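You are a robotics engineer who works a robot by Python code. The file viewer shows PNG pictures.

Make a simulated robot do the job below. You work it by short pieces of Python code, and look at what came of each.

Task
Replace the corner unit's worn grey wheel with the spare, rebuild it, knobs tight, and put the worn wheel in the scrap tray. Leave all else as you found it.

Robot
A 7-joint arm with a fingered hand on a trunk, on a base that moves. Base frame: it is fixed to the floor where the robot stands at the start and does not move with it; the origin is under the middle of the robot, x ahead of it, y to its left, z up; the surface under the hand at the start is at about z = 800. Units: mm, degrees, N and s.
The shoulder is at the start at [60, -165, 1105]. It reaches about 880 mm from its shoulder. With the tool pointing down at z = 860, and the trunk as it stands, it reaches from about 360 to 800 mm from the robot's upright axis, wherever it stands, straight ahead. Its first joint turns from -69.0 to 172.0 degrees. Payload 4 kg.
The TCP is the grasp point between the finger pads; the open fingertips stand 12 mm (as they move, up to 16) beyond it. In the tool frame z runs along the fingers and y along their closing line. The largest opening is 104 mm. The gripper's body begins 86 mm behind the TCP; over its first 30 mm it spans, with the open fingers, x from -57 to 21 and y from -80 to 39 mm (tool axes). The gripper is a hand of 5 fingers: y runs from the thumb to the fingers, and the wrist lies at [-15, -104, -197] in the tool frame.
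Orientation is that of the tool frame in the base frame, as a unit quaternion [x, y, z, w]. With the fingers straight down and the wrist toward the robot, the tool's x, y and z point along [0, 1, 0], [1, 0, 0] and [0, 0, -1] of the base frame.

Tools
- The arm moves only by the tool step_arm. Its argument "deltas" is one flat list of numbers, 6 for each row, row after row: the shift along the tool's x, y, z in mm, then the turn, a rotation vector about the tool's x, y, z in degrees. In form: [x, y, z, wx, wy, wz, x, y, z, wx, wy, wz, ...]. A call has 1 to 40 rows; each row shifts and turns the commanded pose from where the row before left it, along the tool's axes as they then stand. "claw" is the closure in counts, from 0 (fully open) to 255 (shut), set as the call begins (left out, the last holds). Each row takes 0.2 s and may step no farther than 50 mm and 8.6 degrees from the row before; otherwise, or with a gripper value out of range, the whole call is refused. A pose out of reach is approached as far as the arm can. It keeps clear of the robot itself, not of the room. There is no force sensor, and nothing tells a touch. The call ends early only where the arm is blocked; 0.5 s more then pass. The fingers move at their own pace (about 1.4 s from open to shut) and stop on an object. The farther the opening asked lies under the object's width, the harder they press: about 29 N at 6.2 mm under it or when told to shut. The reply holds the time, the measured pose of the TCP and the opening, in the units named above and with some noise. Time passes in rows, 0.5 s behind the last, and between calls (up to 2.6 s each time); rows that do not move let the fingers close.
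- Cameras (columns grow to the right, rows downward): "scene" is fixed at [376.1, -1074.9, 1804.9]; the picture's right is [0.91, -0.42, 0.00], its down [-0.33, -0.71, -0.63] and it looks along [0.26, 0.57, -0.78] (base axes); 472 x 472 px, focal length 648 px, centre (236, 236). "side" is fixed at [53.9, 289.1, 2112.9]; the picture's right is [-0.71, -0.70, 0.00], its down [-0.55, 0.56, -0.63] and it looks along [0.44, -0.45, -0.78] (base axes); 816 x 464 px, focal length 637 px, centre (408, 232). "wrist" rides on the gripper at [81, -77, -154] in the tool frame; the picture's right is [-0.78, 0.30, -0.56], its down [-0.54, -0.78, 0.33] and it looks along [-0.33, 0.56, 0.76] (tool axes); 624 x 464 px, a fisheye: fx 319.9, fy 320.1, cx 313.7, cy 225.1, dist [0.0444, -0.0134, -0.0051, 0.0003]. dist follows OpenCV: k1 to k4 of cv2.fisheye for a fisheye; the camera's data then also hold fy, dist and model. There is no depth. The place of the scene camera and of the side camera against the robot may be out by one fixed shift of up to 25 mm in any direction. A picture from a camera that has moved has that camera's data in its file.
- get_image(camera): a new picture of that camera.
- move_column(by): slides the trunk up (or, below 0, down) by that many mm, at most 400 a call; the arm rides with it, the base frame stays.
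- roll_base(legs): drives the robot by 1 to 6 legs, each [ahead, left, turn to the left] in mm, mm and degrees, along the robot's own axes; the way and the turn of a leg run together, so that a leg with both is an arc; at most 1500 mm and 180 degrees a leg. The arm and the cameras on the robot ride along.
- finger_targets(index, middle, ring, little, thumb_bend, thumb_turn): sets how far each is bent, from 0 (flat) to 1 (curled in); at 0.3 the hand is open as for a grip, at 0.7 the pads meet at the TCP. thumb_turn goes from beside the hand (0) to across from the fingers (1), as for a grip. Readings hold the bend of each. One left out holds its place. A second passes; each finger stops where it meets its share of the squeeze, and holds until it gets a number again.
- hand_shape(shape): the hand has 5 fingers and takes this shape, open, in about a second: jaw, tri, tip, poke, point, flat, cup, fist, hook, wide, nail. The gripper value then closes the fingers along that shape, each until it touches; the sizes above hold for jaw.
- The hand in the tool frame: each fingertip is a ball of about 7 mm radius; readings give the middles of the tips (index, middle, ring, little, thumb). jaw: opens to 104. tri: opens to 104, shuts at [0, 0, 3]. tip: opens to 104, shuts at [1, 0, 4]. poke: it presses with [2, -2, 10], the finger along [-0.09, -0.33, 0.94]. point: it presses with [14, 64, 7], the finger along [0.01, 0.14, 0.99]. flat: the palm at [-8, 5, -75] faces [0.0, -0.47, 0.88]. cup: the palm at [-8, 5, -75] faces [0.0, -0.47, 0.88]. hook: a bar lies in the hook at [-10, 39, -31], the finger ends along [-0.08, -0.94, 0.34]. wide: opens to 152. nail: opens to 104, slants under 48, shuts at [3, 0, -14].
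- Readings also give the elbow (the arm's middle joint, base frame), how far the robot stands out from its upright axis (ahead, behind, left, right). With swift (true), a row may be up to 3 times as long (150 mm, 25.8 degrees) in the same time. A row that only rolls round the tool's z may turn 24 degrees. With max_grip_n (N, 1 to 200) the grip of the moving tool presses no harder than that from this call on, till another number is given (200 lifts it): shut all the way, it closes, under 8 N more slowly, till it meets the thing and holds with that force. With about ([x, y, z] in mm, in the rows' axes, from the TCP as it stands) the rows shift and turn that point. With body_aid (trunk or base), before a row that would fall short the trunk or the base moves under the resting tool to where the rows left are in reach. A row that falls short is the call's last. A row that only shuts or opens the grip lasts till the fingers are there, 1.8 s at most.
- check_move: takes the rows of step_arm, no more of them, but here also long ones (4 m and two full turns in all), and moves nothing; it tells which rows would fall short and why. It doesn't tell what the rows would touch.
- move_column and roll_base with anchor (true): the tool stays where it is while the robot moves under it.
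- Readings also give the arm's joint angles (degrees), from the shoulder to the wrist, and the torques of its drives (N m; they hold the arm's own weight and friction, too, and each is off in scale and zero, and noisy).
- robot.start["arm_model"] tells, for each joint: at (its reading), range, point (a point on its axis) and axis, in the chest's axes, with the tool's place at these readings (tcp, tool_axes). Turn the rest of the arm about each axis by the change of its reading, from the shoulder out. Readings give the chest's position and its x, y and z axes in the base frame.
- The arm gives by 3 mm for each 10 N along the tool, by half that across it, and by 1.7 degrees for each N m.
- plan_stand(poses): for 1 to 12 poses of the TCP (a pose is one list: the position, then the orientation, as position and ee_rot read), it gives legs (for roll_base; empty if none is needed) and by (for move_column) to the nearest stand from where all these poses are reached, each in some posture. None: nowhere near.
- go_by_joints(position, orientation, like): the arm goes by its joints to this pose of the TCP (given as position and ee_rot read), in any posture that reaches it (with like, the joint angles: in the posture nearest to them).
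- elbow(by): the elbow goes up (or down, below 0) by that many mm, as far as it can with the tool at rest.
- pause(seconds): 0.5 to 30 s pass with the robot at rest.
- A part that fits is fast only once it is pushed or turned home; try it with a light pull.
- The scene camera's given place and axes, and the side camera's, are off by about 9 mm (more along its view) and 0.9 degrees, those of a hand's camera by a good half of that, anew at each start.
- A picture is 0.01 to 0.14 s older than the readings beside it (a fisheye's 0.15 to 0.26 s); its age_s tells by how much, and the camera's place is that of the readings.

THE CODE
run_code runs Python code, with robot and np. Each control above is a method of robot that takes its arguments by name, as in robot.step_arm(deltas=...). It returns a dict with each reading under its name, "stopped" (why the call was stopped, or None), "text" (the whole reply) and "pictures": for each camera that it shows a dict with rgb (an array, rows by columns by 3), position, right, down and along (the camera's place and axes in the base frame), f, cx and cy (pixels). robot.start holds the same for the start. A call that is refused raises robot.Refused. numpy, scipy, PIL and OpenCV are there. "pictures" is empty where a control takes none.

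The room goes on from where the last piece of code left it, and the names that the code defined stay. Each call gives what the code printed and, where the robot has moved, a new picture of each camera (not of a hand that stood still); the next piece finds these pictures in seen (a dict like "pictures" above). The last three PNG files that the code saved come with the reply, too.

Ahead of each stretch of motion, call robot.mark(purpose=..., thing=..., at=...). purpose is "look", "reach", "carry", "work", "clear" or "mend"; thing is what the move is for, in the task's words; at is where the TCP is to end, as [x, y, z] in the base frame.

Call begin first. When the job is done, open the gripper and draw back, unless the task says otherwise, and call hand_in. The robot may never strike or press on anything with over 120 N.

Request:
begin()

```text
The code runs in /workdir/runs/start0.
clock: 0.0
position: [486.7, -190.2, 1051.6]
ee_rot: [0.708, 0.706, -0.001, -0.002]
finger_gap: 103.5
shape: jaw
bend: [0.3, 0.3, 0.3, 0.3, 0.3, 0.97]
fingertips: [[5.4, 58.1, 2.4], [-11.4, 59.2, 4.0], [-28.9, 58.3, 0.1], [-42.9, 57.2, -18.6], [-0.6, -59.0, 2.5]]
joint angles: [78.0, 56.8, -46.0, 122.5, 69.0, -103.0, 53.2]
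joint torques: [12.3, 2.1, 6.42, -0.35, -0.56, 0.5, -0.08]
elbow: [258.5, -440.5, 1075.5]
trunk travel left (down, up): [-600.0, 310.0]
robot x, y, heading: [3.4, 1.2, 0.4]
stands out: [562.0, 240.0, 240.0, 523.0]
chest position: [2.3, -3.7, 1105.2]
chest axes: [[1.0, 0.0, -0.0022], [0.0, 1.0, 0.003], [0.0022, -0.003, 1.0]]
at 0 s; pictures: scene, wrist, side
```

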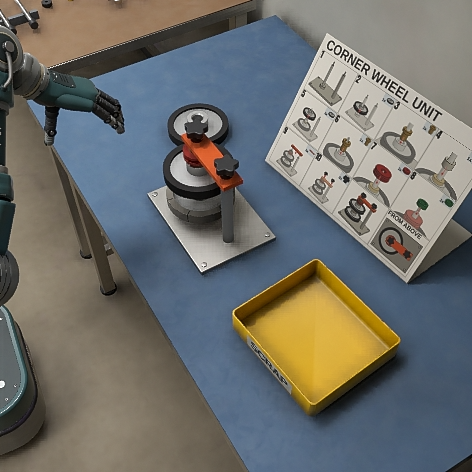

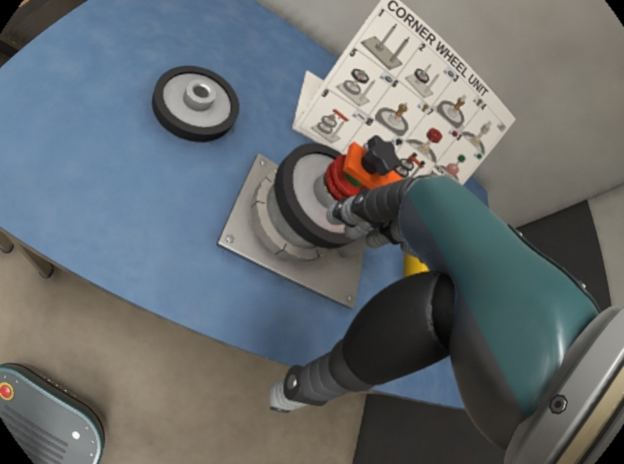

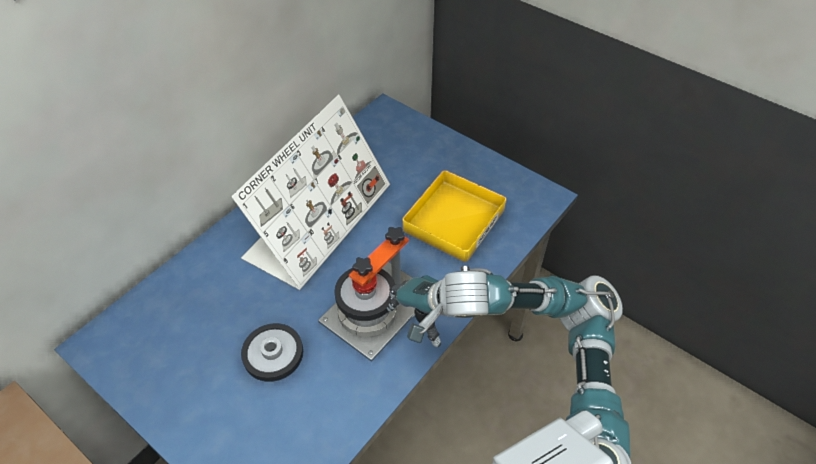

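```python
from PIL import Image
import cv2, json
print(robot.start.keys())
print({k:v for k,v in robot.start.items() if k not in('pictures','text')})
P=robot.start['pictures']
for k,v in P.items(): print(k,{a:b for a,b in v.items() if a!='rgb'})
def crop(pic,box,s,name):
    im=Image.fromarray(pic['rgb'] if isinstance(pic,dict) else pic).crop(box)
    im=im.resize((int(im.width*s),int(im.height*s)),Image.LANCZOS); im.save(name)
crop(P['scene'],(260,25,472,290),5,'a.png')
crop(P['scene'],(135,90,290,285),6,'b.png')
crop(P['wrist'],(280,0,530,200),5,'c.png')
```

```text
dict_keys(['stopped', 'text', 'clock', 'position', 'ee_rot', 'finger_gap', 'shape', 'bend', 'fingertips', 'joint angles', 'joint torques', 'elbow', 'trunk travel left (down, up)', 'robot x, y, heading', 'stands out', 'chest position', 'chest axes', 'pictures', 'arm_model'])
{'stopped': None, 'clock': 0.0, 'position': [486.7, -190.2, 1051.6], 'ee_rot': [0.708, 0.706, -0.001, -0.002], 'finger_gap': 103.5, 'shape': 'jaw', 'bend': [0.3, 0.3, 0.3, 0.3, 0.3, 0.97], 'fingertips': [[5.4, 58.1, 2.4], [-11.4, 59.2, 4.0], [-28.9, 58.3, 0.1], [-42.9, 57.2, -18.6], [-0.6, -59.0, 2.5]], 'joint angles': [78.0, 56.8, -46.0, 122.5, 69.0, -103.0, 53.2], 'joint torques': [12.3, 2.1, 6.42, -0.35, -0.56, 0.5, -0.08], 'elbow': [258.5, -440.5, 1075.5], 'trunk travel left (down, up)': [-600.0, 310.0], 'robot x, y, heading': [3.4, 1.2, 0.4], 'stands out': [562.0, 240.0, 240.0, 523.0], 'chest position': [2.3, -3.7, 1105.2], 'chest axes': [[1.0, 0.0, -0.0022], [0.0, 1.0, 0.003], [0.0022, -0.003, 1.0]], 'arm_model': {'at': [77.96, 56.83, -45.95, 122.5, 68.98, -102.96, 53.23], 'range': [[-66.0, 170.0], [-23.0, 147.0], [-147.0, 147.0], [2.0, 144.0], [-164.0, 164.0], [-115.0, 115.0], [-172.0, 172.0]], 'point': [[57.6, -91.7, 0.3], [57.6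, -161.7, 0.5], [112.2, -247.1, -10.7], [254.2, -438.5, -25.9], [304.9, -368.2, 32.2], [376.7, -197.8, 146.9], [410.0, -198.0, 103.1]], 'axis': [[0.0, -1.0, 0.003], [-0.2065, -0.003, -0.9784], [0.5353, -0.8374, -0.1104], [-0.421, -0.3779, 0.8246], [0.3299, 0.783, 0.5273], [0.6377, -0.5967, 0.4872], [0.6043, -0.0046, -0.7967]], 'slides': [False, False, False, False, False, False, False], 'tcp': [481.8, -183.9, -50.1], 'tool_axes': [[0.0009, 1.0, -0.0051], [1.0, -0.0009, 0.0032], [0.0032, -0.0051, -1.0]]}}
scene {'position': array([  376.1, -1074.9,  1804.9]), 'right': array([ 0.9086, -0.4177,  0.    ]), 'down': array([-0.3251, -0.7071, -0.628 ]), 'along': array([ 0.2623,  0.5706, -0.7782]), 'f': 648.4, 'cx': 236.0, 'cy': 236.0, 'age_s': 0.037}
wrist {'position': array([ 408.7, -109.8, 1206.2]), 'right': array([ 0.2963, -0.7766,  0.556 ]), 'down': array([-0.7778, -0.534 , -0.3313]), 'along': array([ 0.5542, -0.3343, -0.7623]), 'f': 319.9, 'cx': 313.7, 'cy': 225.1, 'fy': 320.1, 'dist': array([ 0.0444, -0.0134, -0.0051,  0.0003]), 'model': 'fisheye', 'age_s': 0.24}
side {'position': array([  53.9,  289.1, 2112.9]), 'right': array([-0.7121, -0.7021,  0.    ]), 'down': array([-0.5476,  0.5554, -0.6258]), 'along': array([ 0.4393, -0.4456, -0.78  ]), 'f': 637.4, 'cx': 408.0, 'cy': 232.0, 'age_s': 0.042}
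at 0 s; pictures: a.png, b.png, c.png
```

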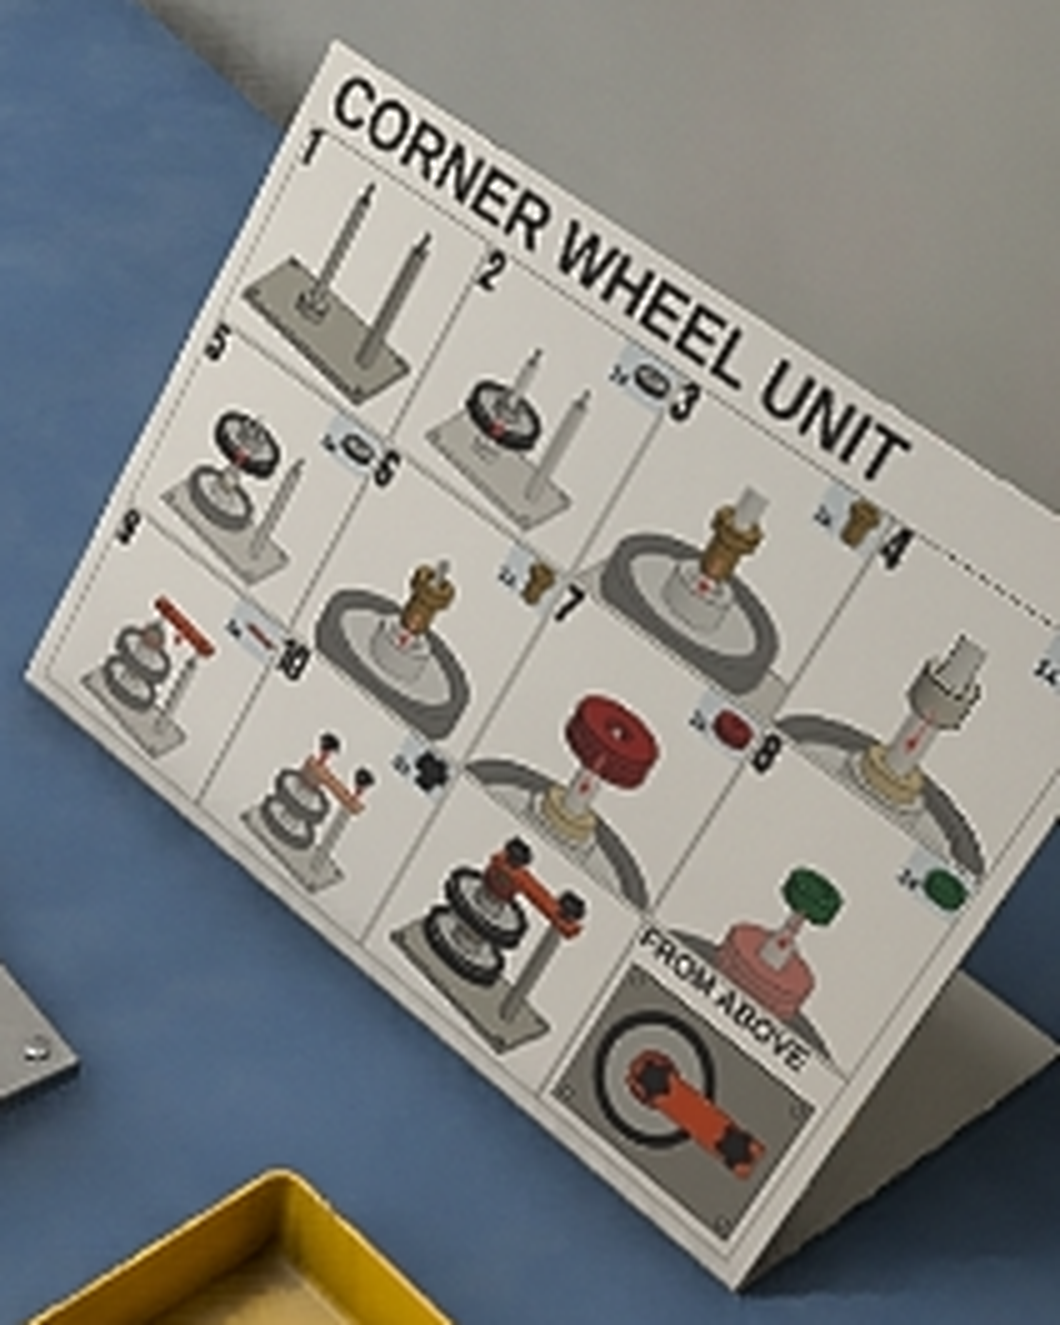

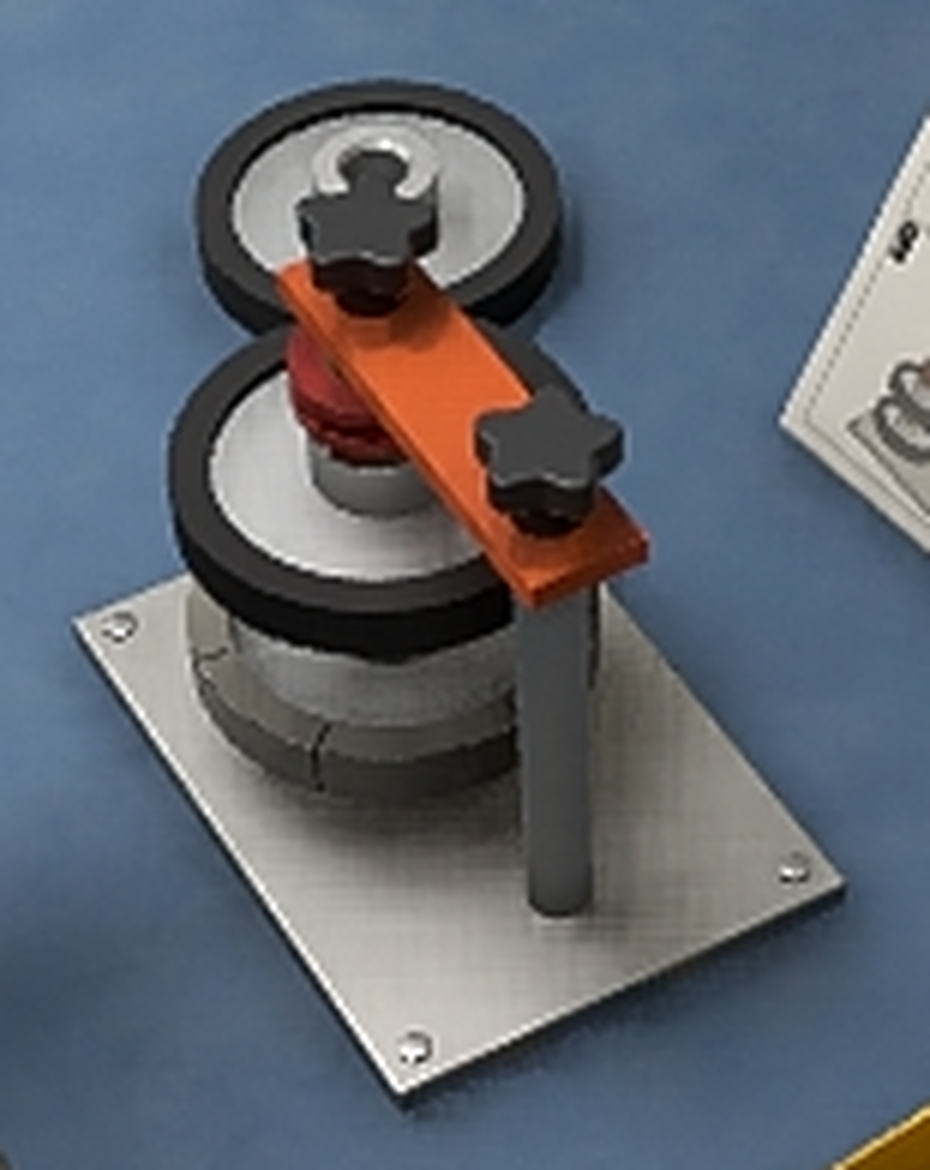

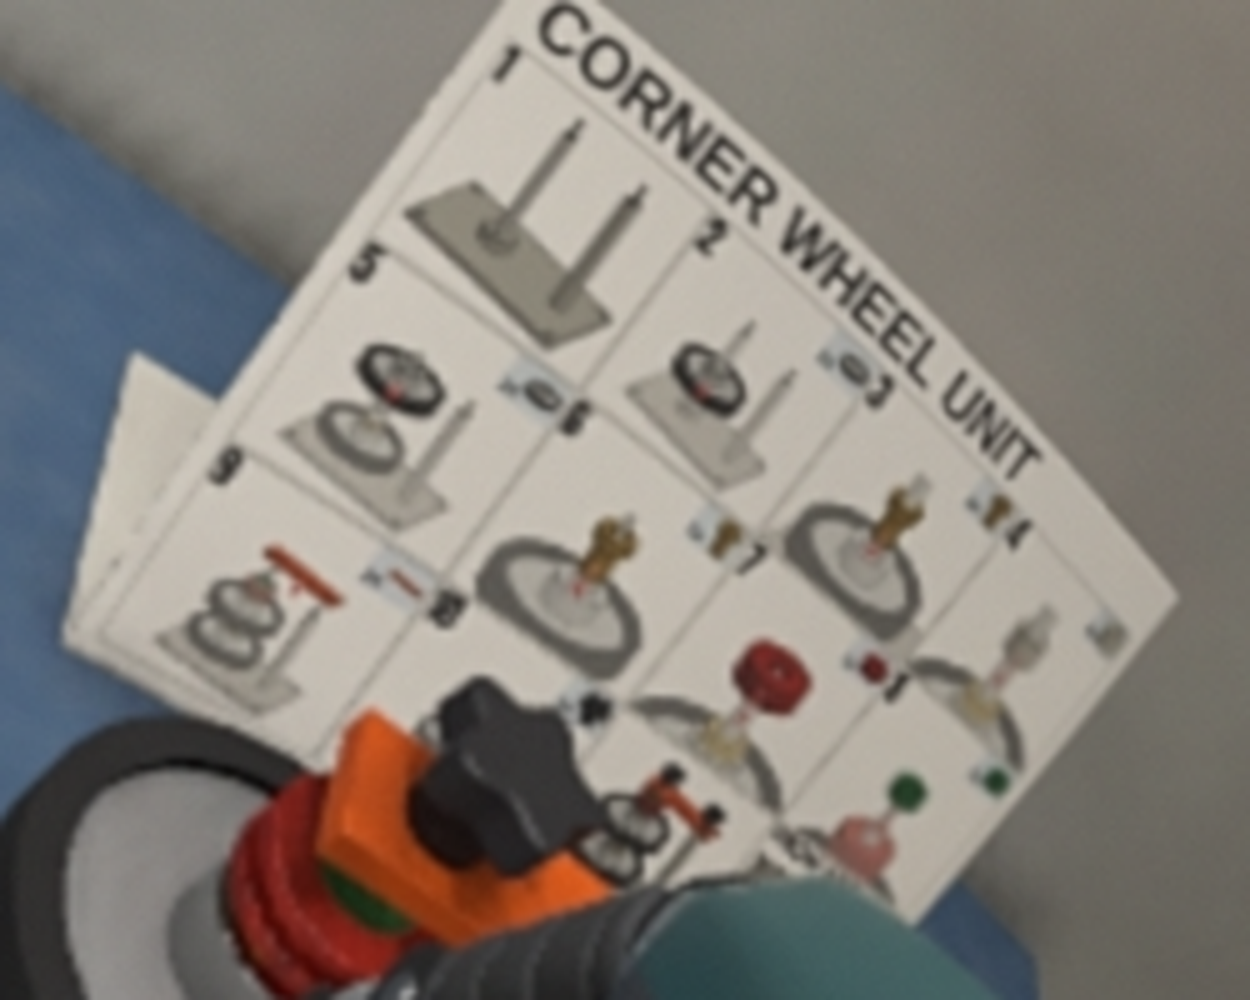

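```python
def grab(cam,n=8):
    ims=[];
    for i in range(n):
        r=robot.get_image(camera=cam); p=r['pictures'][cam]; ims.append(p['rgb'].astype(np.float32))
    q=dict(p); q['rgb']=np.clip(np.mean(ims,0)+.5,0,255).astype(np.uint8); q['f32']=np.mean(ims,0)
    q['read']={k:v for k,v in r.items() if k not in('pictures','text')}
    return q
S0=grab('scene',10); D0=grab('side',10); W0=grab('wrist',10)
print(S0['read'])
print({a:b for a,b in W0.items() if a not in('rgb','f32','read')})
crop(D0,(220,200,440,400),6,'a.png')
crop(D0,(225,85,400,300),6,'b.png')
crop(W0,(140,50,430,320),4.5,'c.png')
```

```text
{'stopped': None, 'taken': ''}
{'position': array([ 408.7, -109.8, 1206.2]), 'right': array([ 0.2963, -0.7766,  0.556 ]), 'down': array([-0.7778, -0.534 , -0.3313]), 'along': array([ 0.5542, -0.3343, -0.7623]), 'f': 319.9, 'cx': 313.7, 'cy': 225.1, 'fy': 320.1, 'dist': array([ 0.0444, -0.0134, -0.0051,  0.0003]), 'model': 'fisheye', 'age_s': 0.24}
at 0 s; pictures: a.png, b.png, c.png
```

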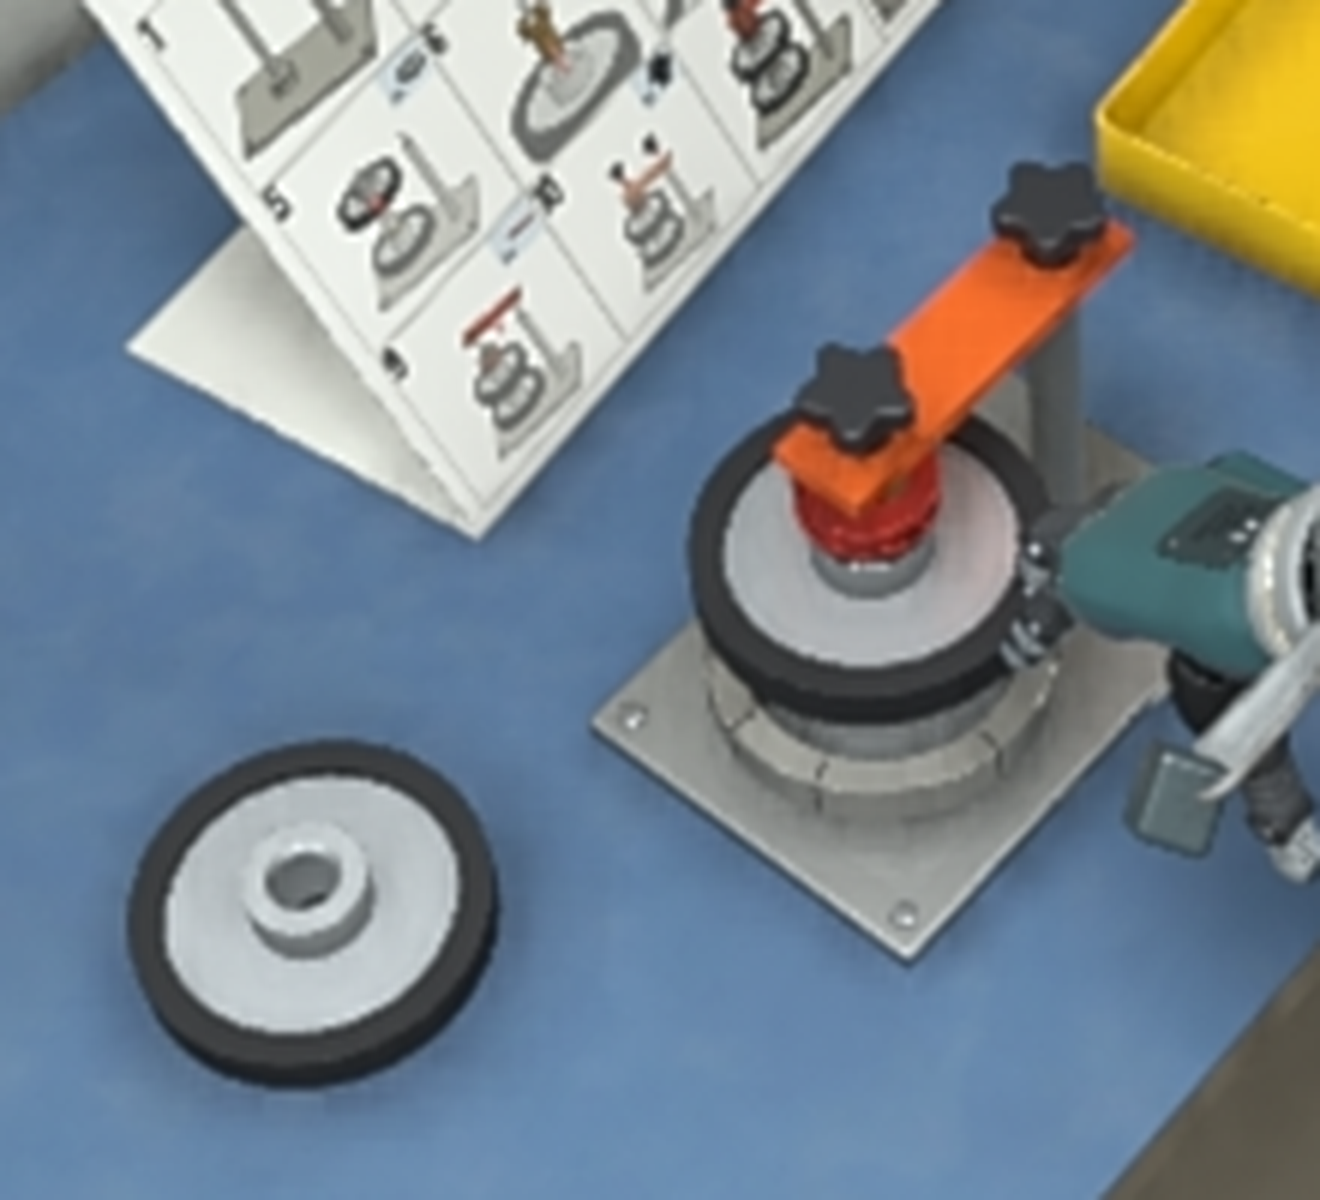

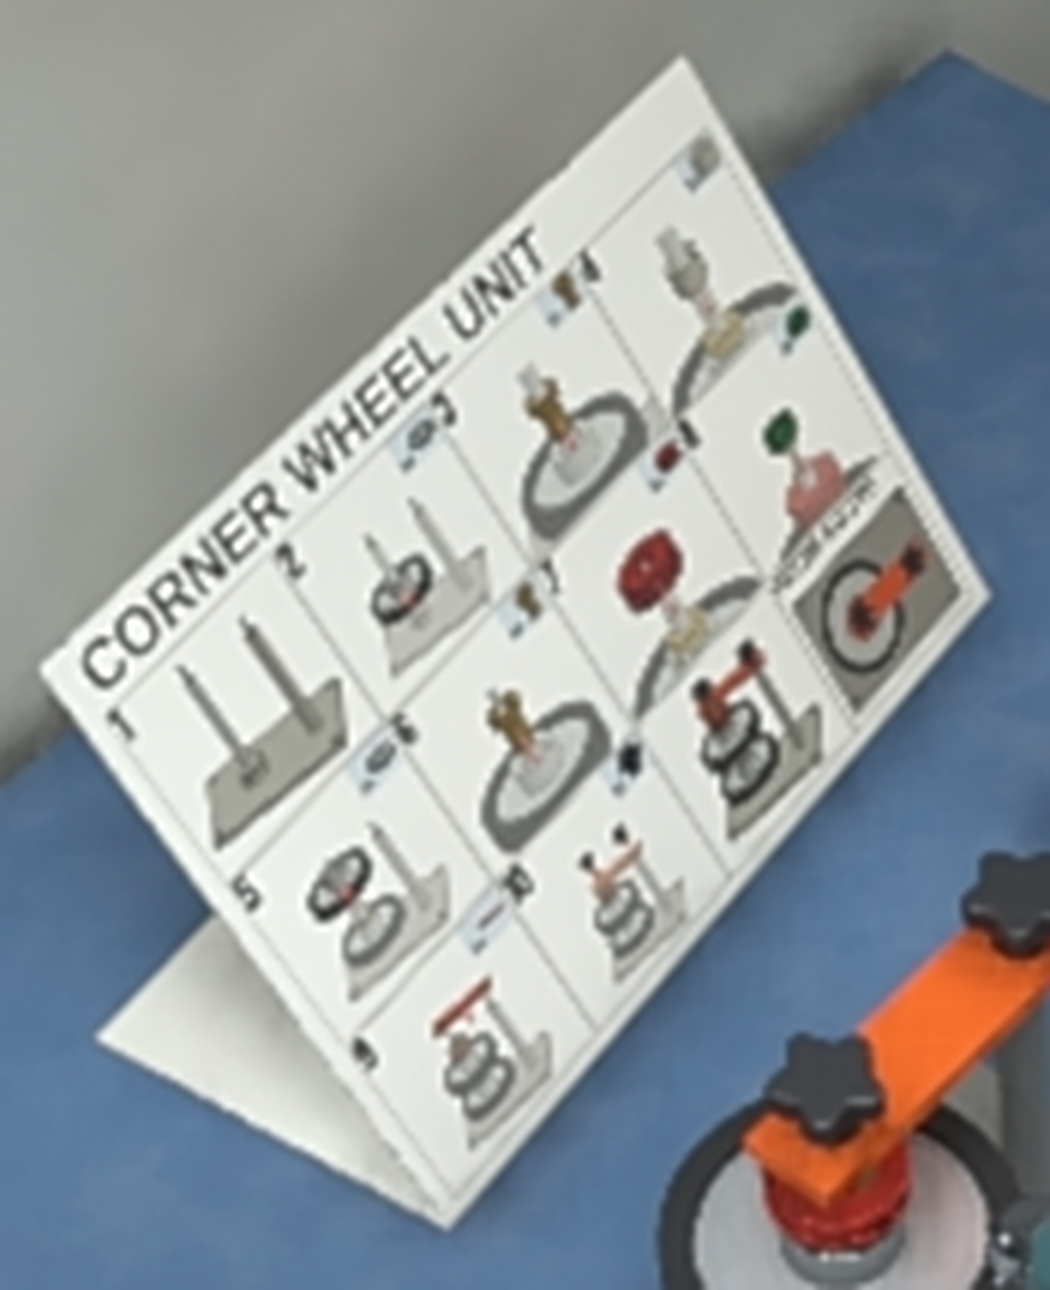

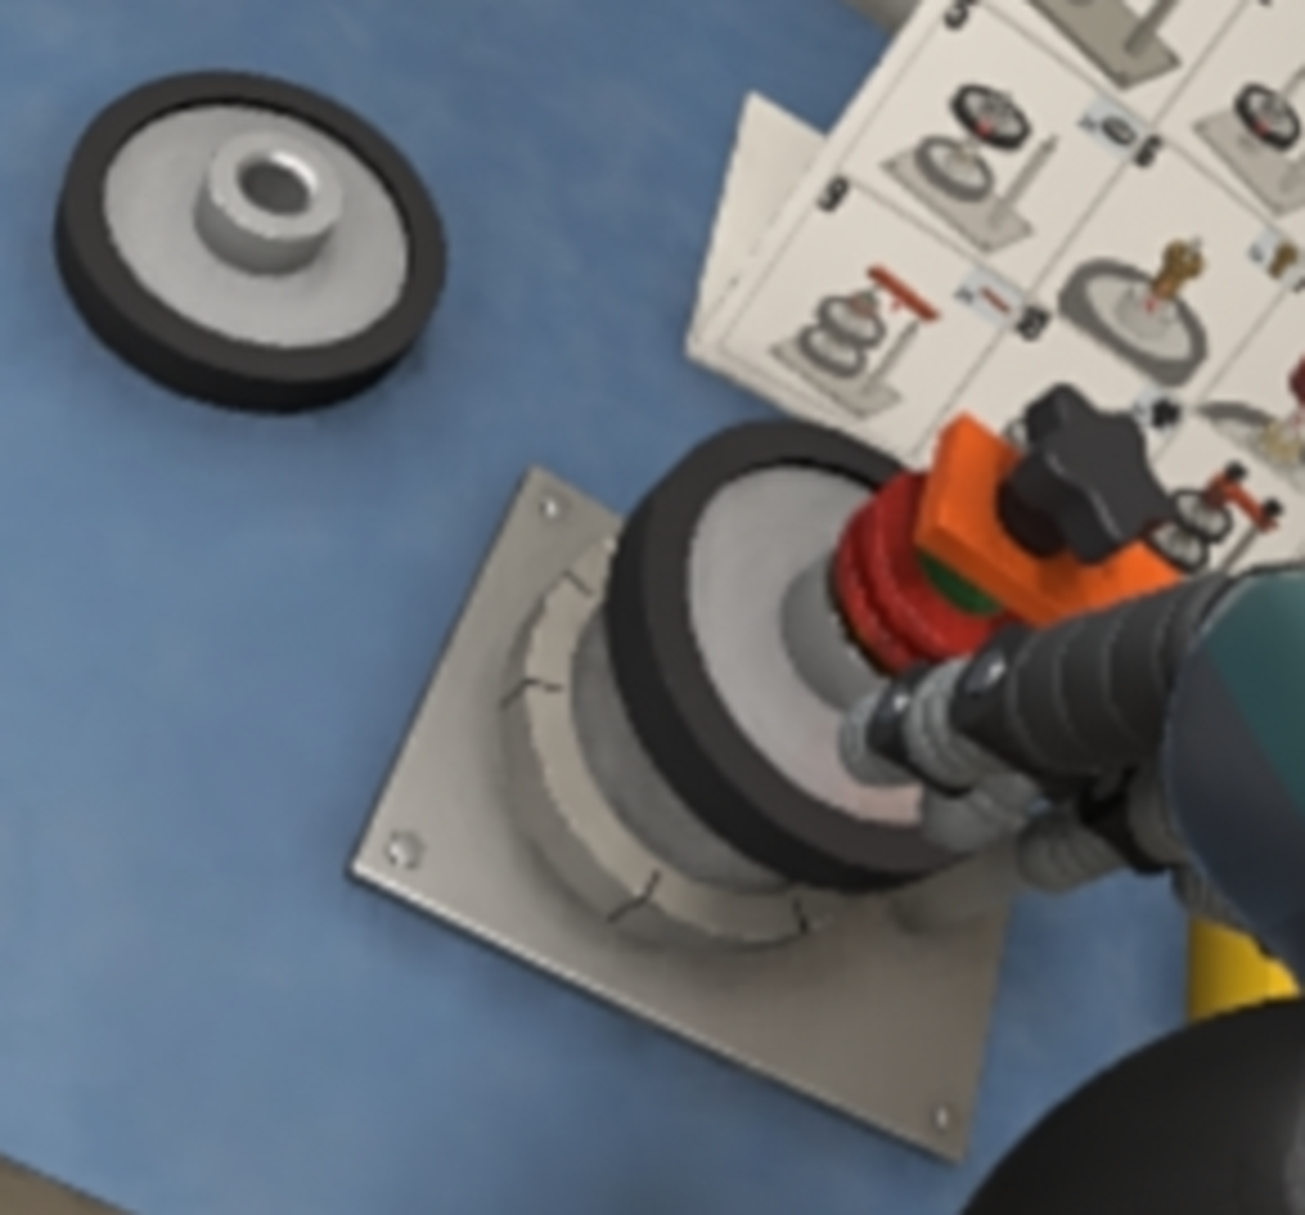

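```python
from scipy.spatial.transform import Rotation as Rot
from scipy.optimize import least_squares
np.set_printoptions(precision=2,suppress=True,linewidth=160)
def camR(c): return np.array([c['right'],c['down'],c['along']],float)
def proj(c,X):
    X=np.atleast_2d(np.asarray(X,float)); p=(X-np.asarray(c['position']))@camR(c).T
    if c.get('model')=='fisheye':
        r=np.hypot(p[:,0],p[:,1]); th=np.arctan2(r,p[:,2]); k=c['dist']
        td=th*(1+k[0]*th**2+k[1]*th**4+k[2]*th**6+k[3]*th**8); s=td/np.maximum(r,1e-9)
        return np.c_[c['f']*p[:,0]*s+c['cx'],c['fy']*p[:,1]*s+c['cy']]
    return np.c_[c['f']*p[:,0]/p[:,2]+c['cx'],c['f']*p[:,1]/p[:,2]+c['cy']]
def ray(c,uv):
    u,v=uv
    if c.get('model')=='fisheye':
        x=(u-c['cx'])/c['f']; y=(v-c['cy'])/c['fy']; td=np.hypot(x,y); th=td; k=c['dist']
        for i in range(30): th=td/(1+k[0]*th**2+k[1]*th**4+k[2]*th**6+k[3]*th**8)
        d=np.array([x/max(td,1e-9)*np.sin(th),y/max(td,1e-9)*np.sin(th),np.cos(th)])
    else: d=np.array([(u-c['cx'])/c['f'],(v-c['cy'])/c['f'],1])
    d=camR(c).T@d; return d/np.linalg.norm(d)
def onz(c,uv,z):
    d=ray(c,uv); o=np.asarray(c['position']); return o+d*(z-o[2])/d[2]
def tri(obs):
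    A=np.zeros((3,3));b=np.zeros(3)
    for c,uv in obs:
        d=ray(c,uv);M=np.eye(3)-np.outer(d,d);A+=M;b+=M@np.asarray(c['position'])
    X=np.linalg.solve(A,b)
    return X,[np.round(proj(c,X)[0]-uv,1) for c,uv in obs]
sb=lambda x,y:np.array([135+x/6,90+y/6]); sa=lambda x,y:np.array([260+x/5,25+y/5])
da=lambda x,y:np.array([220+x/6,200+y/6]); db=lambda x,y:np.array([225+x/6,85+y/6])
wc=lambda x,y:np.array([140+x/4.5,50+y/4.5]); wb=lambda x,y:np.array([280+x/5,y/5])
OBS={
'sNL':dict(S=sb(118,627),D=da(904,915),W=wc(402,848)),
'sNR':dict(S=sb(413,1047),W=wc(941,1115)),
'sFL':dict(D=da(632,716),W=wc(549,506)),
'cNL':dict(S=sb(74,622),D=da(908,958),W=wc(351,866)),
'cNR':dict(S=sb(402,1094),W=wc(960,1162)),
'cFL':dict(D=da(592,720),W=wc(535,466)),
'kA':dict(S=sb(368,218),D=da(853,388),W=wc(1102,470)),
'kB':dict(S=sb(549,440),D=da(1049,202)),
'spare':dict(S=sb(375,168),D=da(304,876),W=wc(277,180)),
'bTL':dict(S=sa(333,40),D=db(40,668)),
'bBL':dict(S=sa(25,677),D=db(447,1230),W=wc(688,350)),
'bBR':dict(S=sa(738,1290),D=db(992,596)),
'bTR':dict(D=db(684,56),W=wb(1180,597)),
'bfoot':dict(D=db(97,1036),W=wc(751,92)),
'barNL':dict(S=sb(276,272),D=da(855,497),W=wc(925,538)),
'barFL':dict(D=da(777,450),W=wc(966,414)),
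'barNR':dict(S=sb(533,590),D=da(1134,237)),
}
C0=dict(S=S0,D=D0,W=W0)
for k,o in OBS.items():
    X,e=tri([(C0[c],uv) for c,uv in o.items()]); print(k,X,e)
```

```text
sNL [ 607.3  -162.65  793.47] [array([0.3, 1.2]), array([ 4.1, -2.9]), array([-7.1, -5.9])]
sNR [ 621.07 -386.92  812.31] [array([-2. ,  1.7]), array([ 1. , -2.9])]
sFL [ 779.38 -158.39  752.58] [array([ 1. , -4.4]), array([-6.1,  0.7])]
cNL [ 594.28 -151.71  790.58] [array([0.2, 1.4]), array([ 3.9, -2.9]), array([-7. , -6.1])]
cNR [ 610.18 -401.65  811.01] [array([-2.5,  2. ]), array([ 1.2, -3.4])]
cFL [ 787.24 -144.19  757.95] [array([ 0.9, -4.6]), array([-6.3,  0.8])]
kA [ 684.07 -227.59 1009.6 ] [array([-0.9,  0.2]), array([ 5.8, -5.5]), array([-13.1,  -7.8])]
kB [ 701.7  -325.2   995.52] [array([-0.3,  0.2]), array([-0.2, -0.2])]
spare [775.7   -2.08 820.09] [array([ 1.3, -0. ]), array([ 1.7, -3.6]), array([-6.9,  0. ])]
bTL [1015.14 -116.99 1043.53] [array([-1. ,  1.1]), array([-0.8, -1. ])]
bBL [ 867.06 -162.79  789.17] [array([0.3, 0.5]), array([ 3.6, -5.1]), array([-8.1, -2.7])]
bBR [ 970.72 -565.16  775.2 ] [array([-1.5,  1.3]), array([-0.9, -1. ])]
bTR [1069.3  -518.76 1073.04] [array([ 7.6, -1.9]), array([-5.3, -7.1])]
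bfoot [1059.98 -122.69  783.44] [array([ 3. , -5.6]), array([-7.1, -1. ])]
barNL [ 662.66 -206.37  977.8 ] [array([0.3, 0.4]), array([ 5.8, -3.6]), array([-10.7,  -8.4])]
barFL [ 697.36 -200.1   984.8 ] [array([ 5.5, -5.2]), array([-12.7,  -6.4])]
barNR [ 683.91 -352.42  965.54] [array([-0.3,  0.3]), array([-0.2, -0.2])]
at 0 s; pictures: none, as the robot has not moved
```

```python
from PIL import ImageDraw
def tipsW(r):
    R=Rot.from_quat(r['ee_rot']); return R.apply(np.array(r['fingertips']))+np.array(r['position'])
def show(c,box,s,name,pts=None,lines=None,grid=None,gamma=1.0):
    a=c['rgb']
    if gamma!=1: a=(255*(a/255.)**gamma).astype(np.uint8)
    im=Image.fromarray(a).crop(box); im=im.resize((int(im.width*s),int(im.height*s)),Image.BICUBIC)
    d=ImageDraw.Draw(im)
    if pts is not None:
        for u,v in proj(c,pts):
            x,y=(u-box[0])*s,(v-box[1])*s; d.line([x-5,y,x+5,y],fill=(0,255,0)); d.line([x,y-5,x,y+5],fill=(0,255,0))
    for L in (lines or []):
        q=(proj(c,L)-np.array(box[:2]))*s; d.line([tuple(p) for p in q],fill=(0,255,255))
    im.save(name); return im
T0=tipsW(robot.start); print(T0)
show(S0,(20,50,150,160),9,'a.png',T0,gamma=.7)
show(D0,(375,255,500,360),9,'b.png',T0,gamma=.7)
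show(W0,(250,170,450,430),5,'c.png',T0,gamma=.7)
```

```text
[[ 544.8  -184.96 1048.96]
 [ 545.85 -201.76 1047.33]
 [ 544.92 -219.26 1051.21]
 [ 543.86 -233.29 1069.9 ]
 [ 427.69 -190.63 1049.35]]
at 0 s; pictures: a.png, b.png, c.png
```

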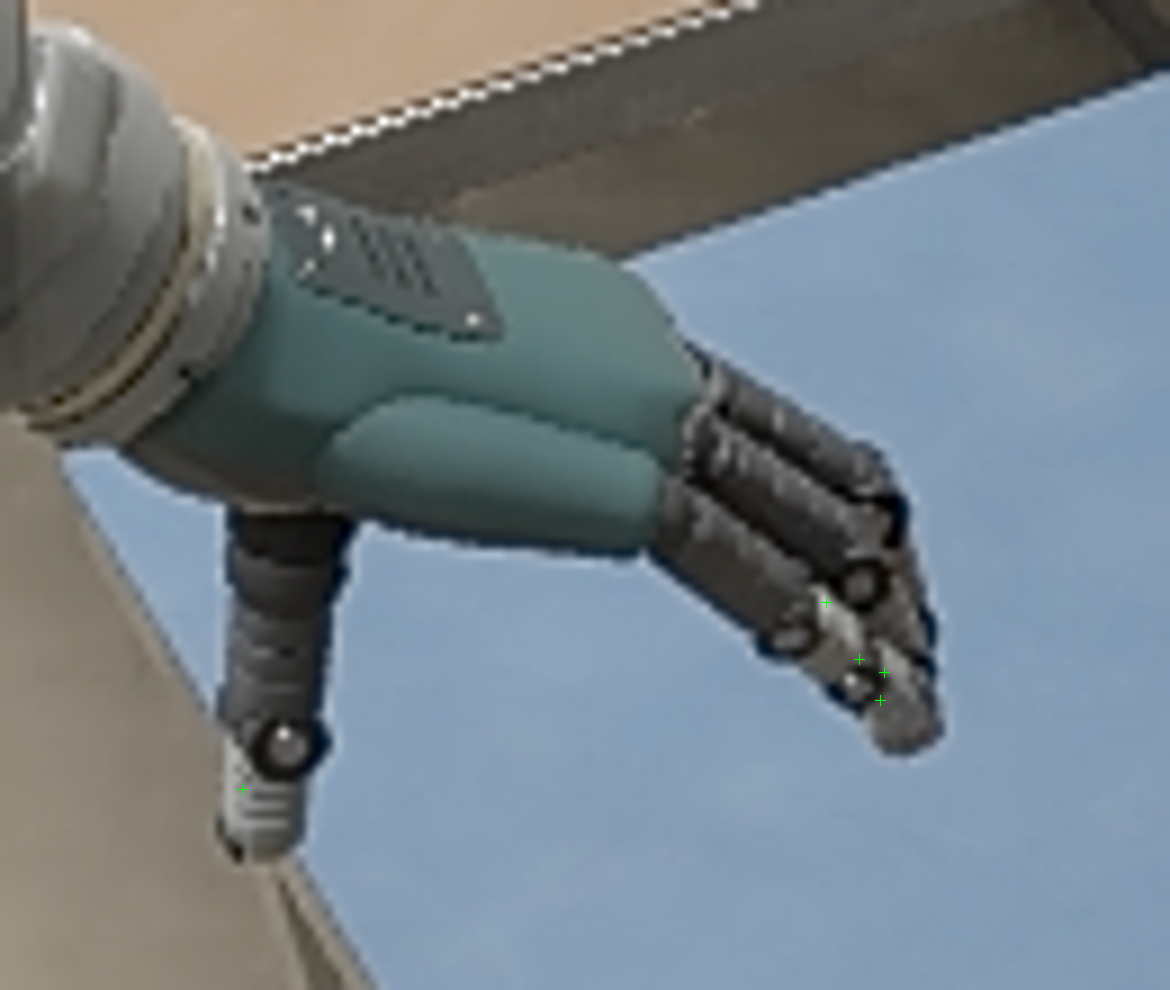

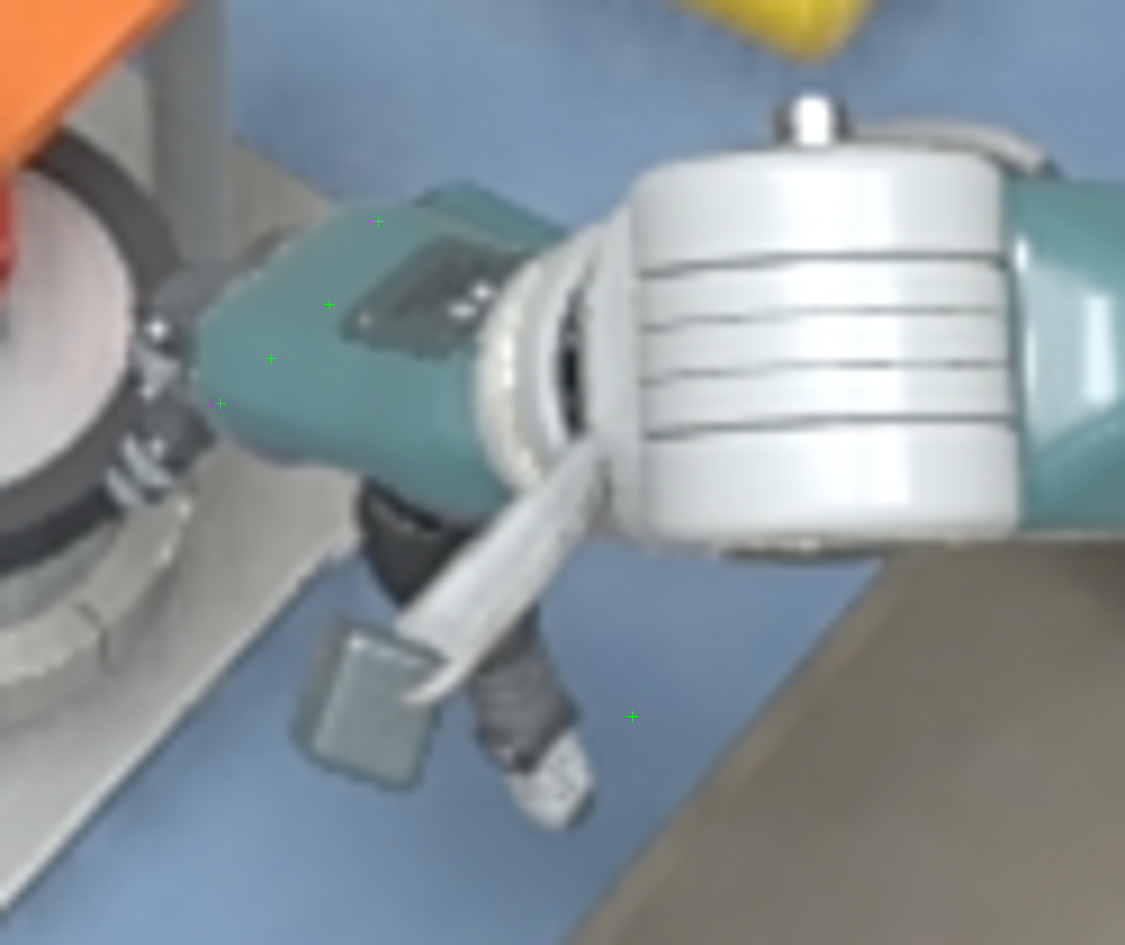

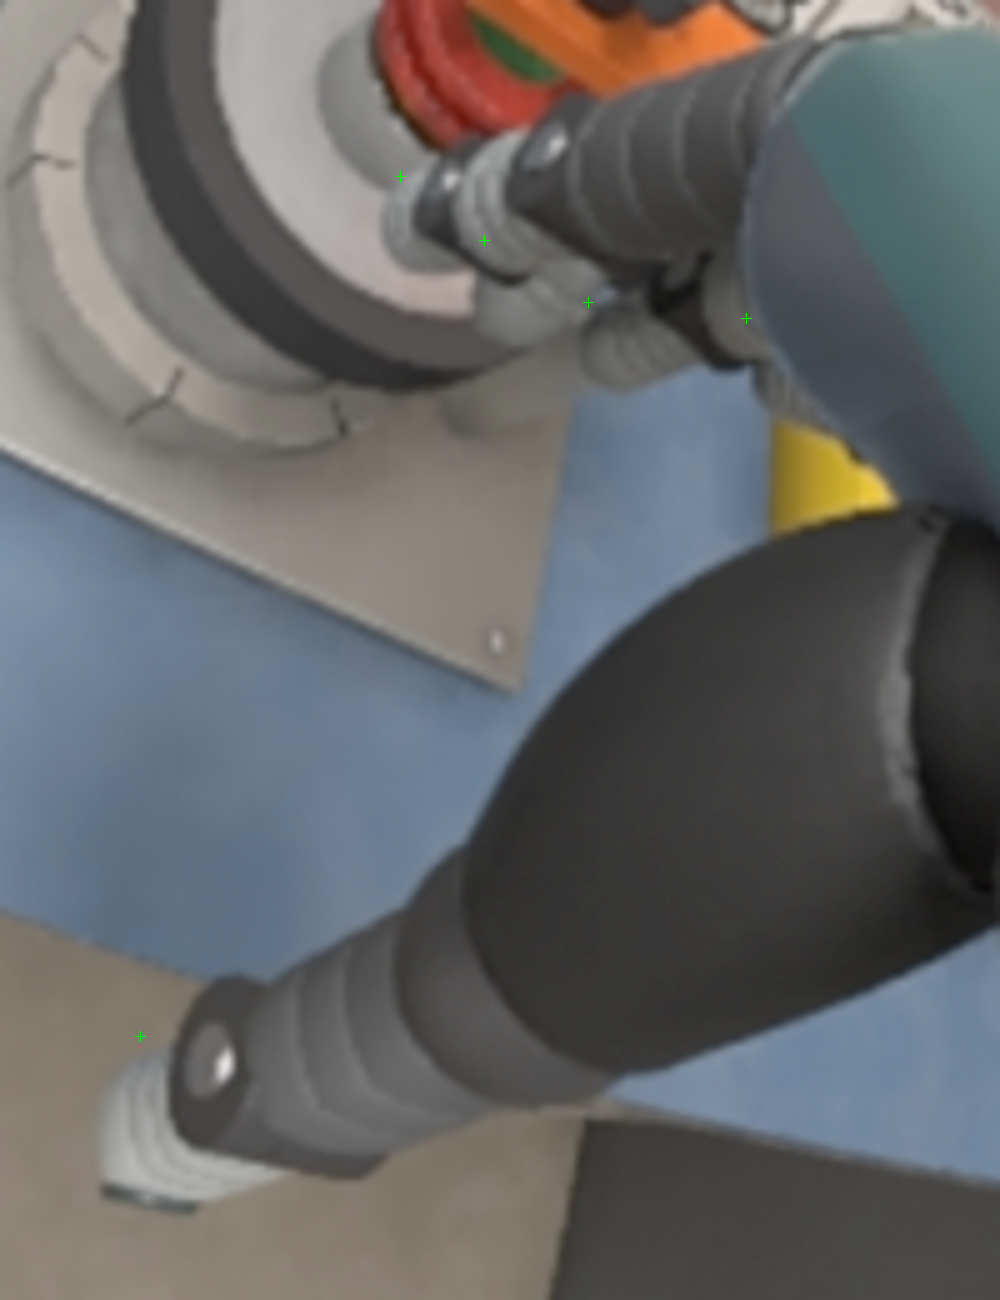

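```python
def corr(c,p):
    # p: shift(3, camera axes), rotvec(3, deg, camera axes)
    R=camR(c); q=dict(c); q['position']=np.asarray(c['position'])+R.T@p[:3]
    R2=(R.T@Rot.from_rotvec(np.radians(p[3:6])).as_matrix()).T
    q['right'],q['down'],q['along']=R2; return q
KNOWN=[('W',W0,np.array([250+432/5,170+225/5]),T0[0],1.5),('W',W0,np.array([250+523/5,170+300/5]),T0[1],2),('W',W0,np.array([250+628/5,170+345/5]),T0[2],2),('W',W0,np.array([250+158/5,170+1140/5]),T0[4],2.5),
('S',S0,np.array([20+260/9,50+825/9]),T0[4],.8),('S',S0,np.array([20+903/9,50+722/9]),T0[0],1.2),
('D',D0,np.array([375+555/9,255+795/9]),T0[4],.8),('D',D0,np.array([375+140/9,255+478/9]),T0[0],1.5)]
names=list(OBS)
X0=np.array([tri([(C0[c],uv) for c,uv in OBS[k].items()])[0] for k in names])
def res(x):
    cp=dict(S=x[0:6],D=x[6:12],W=x[12:18]); sh=x[18:21]; X=x[21:].reshape(-1,3); r=[]
    cc={k:corr(C0[k],cp[k]) for k in cp}
    for k in 'SD': cc[k]['position']=cc[k]['position']+sh
    for i,k in enumerate(names):
        for c,uv in OBS[k].items(): r+=list((proj(cc[c],X[i])[0]-uv)/(.5 if k[0] in 'sc' else .8))
    for c,_,uv,Xk,s in KNOWN: r+=list((proj(cc[c],Xk)[0]-uv)/s)
    for k in 'SD': r+=list(cp[k]/[5,5,9,.55,.55,.55])
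    r+=list(cp['W']/[3.5,3.5,5,.35,.35,.35]); r+=list(sh/12)
    g=lambda n:X[names.index(n)]
    r+=[(g('sNL')[2]-g('sNR')[2])/.5,(g('sNL')[2]-g('sFL')[2])/.5,(g('kA')[2]-g('kB')[2])/1,(g('bBL')[2]-g('bBR')[2])/1,(g('bBL')[2]-g('bfoot')[2])/2,(g('bBL')[2]-800)/10,(g('bTL')[2]-g('bTR')[2])/1]
    return np.array(r)
sol=least_squares(res,np.r_[np.zeros(21),X0.ravel()],loss='soft_l1')
x=sol.x; print(x[:6],x[6:12],x[12:18],x[18:21],sol.cost)
for k,X in zip(names,x[21:].reshape(-1,3)): print(k,X)
print(res(x))
```

```text
[-1.87 -0.35 14.8   0.54 -0.28  0.5 ] [ 2.74 -4.36  0.49  0.31  0.24  0.23] [-3.63 -6.87  7.78  0.14  0.   -0.61] [-4.27 -8.97  1.8 ] 27.723804830382967
sNL [ 600.06 -167.66  816.43]
sNR [ 621.16 -376.83  816.38]
sFL [ 739.45 -153.64  816.4 ]
cNL [ 587.07 -157.19  814.9 ]
cNR [ 610.53 -391.54  814.61]
cFL [ 750.82 -142.06  815.38]
kA [ 678.34 -231.19 1019.05]
kB [ 689.26 -339.36 1019.03]
spare [761.68 -13.14 843.74]
bTL [ 997.61 -135.62 1065.73]
bBL [ 854.2  -168.15  808.63]
bBR [ 947.04 -573.36  808.79]
bTR [1090.98 -538.7  1065.93]
bfoot [1036.57 -127.28  807.94]
barNL [ 655.33 -209.14  988.49]
barFL [ 692.58 -205.2   994.13]
barNR [ 671.5  -365.84  990.2 ]
[ 0.46  0.02 -0.32  0.45  0.03  0.31  0.31 -0.54  0.01  0.46  0.34  0.62  0.33 -0.36 -0.02 -0.05 -0.38 -0.11  0.01  0.24 -0.2   0.17  0.07 -0.21  0.   -0.
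 -0.    0.   -0.25  1.    0.39 -0.02  0.04 -0.7  -0.08  0.03 -0.07 -0.11 -0.17 -0.32 -0.44 -0.08  0.13  0.48 -0.18 -0.18  0.05 -0.32  0.    0.12  0.06 -0.54
 -0.44  0.01 -0.05  0.36 -0.44  0.1  -0.06 -0.12 -0.45  0.28  0.45  0.14  0.15 -0.64 -0.03  1.07  0.75  2.91  0.41 -1.22  0.32 -0.33 -0.21 -0.1  -0.15  0.13
 -0.19 -0.18 -0.16  0.62 -0.69 -0.46 -0.59  1.38  0.22 -0.69  1.13 -0.28 -4.73 -8.45  0.03 -1.08  0.26 -0.34 -0.37 -0.07  1.64  0.98 -0.52  0.9   0.55 -0.87
  0.05  0.57  0.44  0.41 -1.04 -1.96  1.56  0.39  0.01 -1.74 -0.36 -0.75  0.15  0.11  0.06  0.02 -0.16  0.34  0.86 -0.2 ]
at 0 s; pictures: none, as the robot has not moved
```

```python
CP=dict(S=x[0:6].copy(),D=x[6:12].copy(),W=x[12:18].copy()); SH=x[18:21].copy()
def cal(c,k):
    q=corr(c,CP[k])
    if k in 'SD': q['position']=q['position']+SH
    return q
S,D,W=cal(S0,'S'),cal(D0,'D'),cal(W0,'W')
ZT=808
print('table',[onz(D,uv,ZT) for uv in [(55,349),(384,93),(577,196),(352,463),(168,463)]])
print('table S',[onz(S,uv,ZT) for uv in [(276,15),(247,471),(28,102)]])
print('tray',[tri([(S,a),(D,b)]) for a,b in [((233,312),(465,253)),((316,259),(403,219)),((400,341),(444,171)),((313,407),(507,199))]])
def circ(c,r,n=48):
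    t=np.linspace(0,2*np.pi,n+1); return np.c_[c[0]+r*np.cos(t),c[1]+r*np.sin(t),np.full(n+1,c[2])]
def fitcirc(obs,x0):
    # obs: (cam, [uv]) on a level circle
    def f(p): return np.array([np.hypot(*(onz(c,uv,p[2])[:2]-p[:2]))-p[3] for c,L in obs for uv in L])
    s=least_squares(f,x0); return s.x,np.std(s.fun)
print('spare web',fitcirc([(W,[wc(*p) for p in [(104,190),(150,116),(220,103),(300,122),(370,172),(408,255),(380,320),(300,346),(220,332),(140,275)]]),(D,[da(*p) for p in [(165,915),(200,830),(320,776),(420,805),(459,885),(420,980),(290,1033),(200,1000)]]),(S,[sb(*p) for p in [(231,205),(270,140),(380,112),(480,140),(524,205),(490,268)]])],[760,-13,830,55]))
print('spare hub top',fitcirc([(W,[wc(*p) for p in [(208,175),(235,135),(290,135),(335,175),(338,210),(295,238),(235,220)]]),(D,[da(*p) for p in [(243,885),(270,835),(320,823),(366,870),(345,915),(295,932)]]),(S,[sb(*p) for p in [(312,170),(345,128),(400,128),(440,170)]])],[760,-13,843,22]))
print('upper web',fitcirc([(W,[wc(*p) for p in [(860,487),(790,464),(720,490),(690,580),(710,680),(770,765),(850,815),(910,826)]]),(D,[da(*p) for p in [(724,548),(750,485),(765,630),(860,667),(960,640),(1018,545),(990,475)]]),(S,[sb(*p) for p in [(210,465),(240,400),(260,545),(360,579),(460,562)]])],[678,-231,920,55]))
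print('worn top outer',fitcirc([(W,[wc(*p) for p in [(600,548),(545,600),(524,690),(545,780),(600,860),(680,920),(770,942)]]),(D,[da(*p) for p in [(706,670),(735,735),(815,782),(910,790),(1000,755),(1058,685)]]),(S,[sb(*p) for p in [(186,620),(205,690),(260,735),(320,756),(420,760),(500,735)]])],[678,-231,850,70]))
AM=robot.start['arm_model']; JP=np.array(AM['point']); JA=np.array(AM['axis']); JA/=np.linalg.norm(JA,axis=1)[:,None]; Q0=np.array(AM['at']); JR=np.array(AM['range'])
def fk(q):
    R=np.eye(3);t=np.zeros(3);pts=[];ax=[]
    for i in range(7):
        pts.append(R@JP[i]+t); ax.append(R@JA[i])
        Ri=Rot.from_rotvec(JA[i]*np.radians(q[i]-Q0[i])).as_matrix()
        t=t+R@(JP[i]-Ri@JP[i]); R=R@Ri
    return R@np.array(AM['tcp'])+t,R@np.array(AM['tool_axes']).T,np.array(pts),np.array(ax)
print(fk(Q0)[:2])
print(robot.check_move(deltas=[-41,191,0,0,0,0, 0,0,40,0,0,0]+[0,0,0,0,0,-20]*10)['text'])
print(robot.check_move(deltas=[-41,191,0,0,0,0, 0,0,40,0,0,0]+[0,0,0,0,0,20]*10)['text'])
```

```text
table [array([1130.01,  329.77,  808.  ]), array([1247.26, -843.64,  808.  ]), array([ 545.08, -904.97,  808.  ]), array([448.35,  29.55, 808.  ]), array([717.47, 292.  , 808.  ])]
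table S [array([1136.44,  329.99,  808.  ]), array([ 528.24, -760.12,  808.  ]), array([433.27, 254.41, 808.  ])]
tray [(array([ 619.08, -514.43,  846.42]), [array([ 0.3, -0.3]), array([0.2, 0.2])]), (array([ 802.14, -480.11,  855.05]), [array([ 0.5, -0.5]), array([0.4, 0.4])]), (array([ 845.93, -686.57,  850.35]), [array([ 0.6, -0.5]), array([0.3, 0.4])]), (array([ 656.95, -727.5 ,  849.84]), [array([-0., -0.]), array([0., 0.])])]
spare web (array([761.03, -13.15, 824.84,  54.65]), np.float64(1.266985025532344))
spare hub top (array([760.96, -12.91, 843.81,  23.55]), np.float64(0.8354449051695098))
upper web (array([ 677.04, -231.27,  922.12,   54.05]), np.float64(0.7920299054980385))
worn top outer (array([ 676.92, -232.95,  855.58,   69.8 ]), np.float64(0.9536221557645943))
(array([ 481.8, -183.9,  -50.1]), array([[ 0.  ,  1.  ,  0.  ],
       [ 1.  , -0.  , -0.01],
       [-0.01,  0.  , -1.  ]]))
would fall short: row 7, 8, 9, 10, 11, 12 (row 7: the arm is stretched; short by 1.0 mm and 10.0 degrees; no clear posture reaches the last pose from here; it does with the base 100.0 mm ahead and 0.0 to the left and the trunk moved by 150.0; with body_aid the robot looks for a place from which the rows are in reach)
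fingertips at the last pose, as now bent (base frame): [[624.0, -256.0, 1009.0], [617.0, -240.0, 1008.0], [611.0, -224.0, 1012.0], [608.0, -209.0, 1031.0], [732.0, -210.0, 1010.0]]
would fall short: row 9, 10, 11, 12 (row 9: joint 3, 6 at its end (1 is at the shoulder); short by 2.0 mm and 21.0 degrees; no clear posture reaches the last pose from here; it does with the base 200.0 mm ahead and 0.0 to the left; with body_aid the robot looks for a place from which the rows are in reach)
fingertips at the last pose, as now bent (base frame): [[620.0, -216.0, 1009.0], [625.0, -200.0, 1008.0], [630.0, -184.0, 1012.0], [637.0, -170.0, 1031.0], [732.0, -251.0, 1010.0]]
at 0 s; pictures: scene, wrist, side
```

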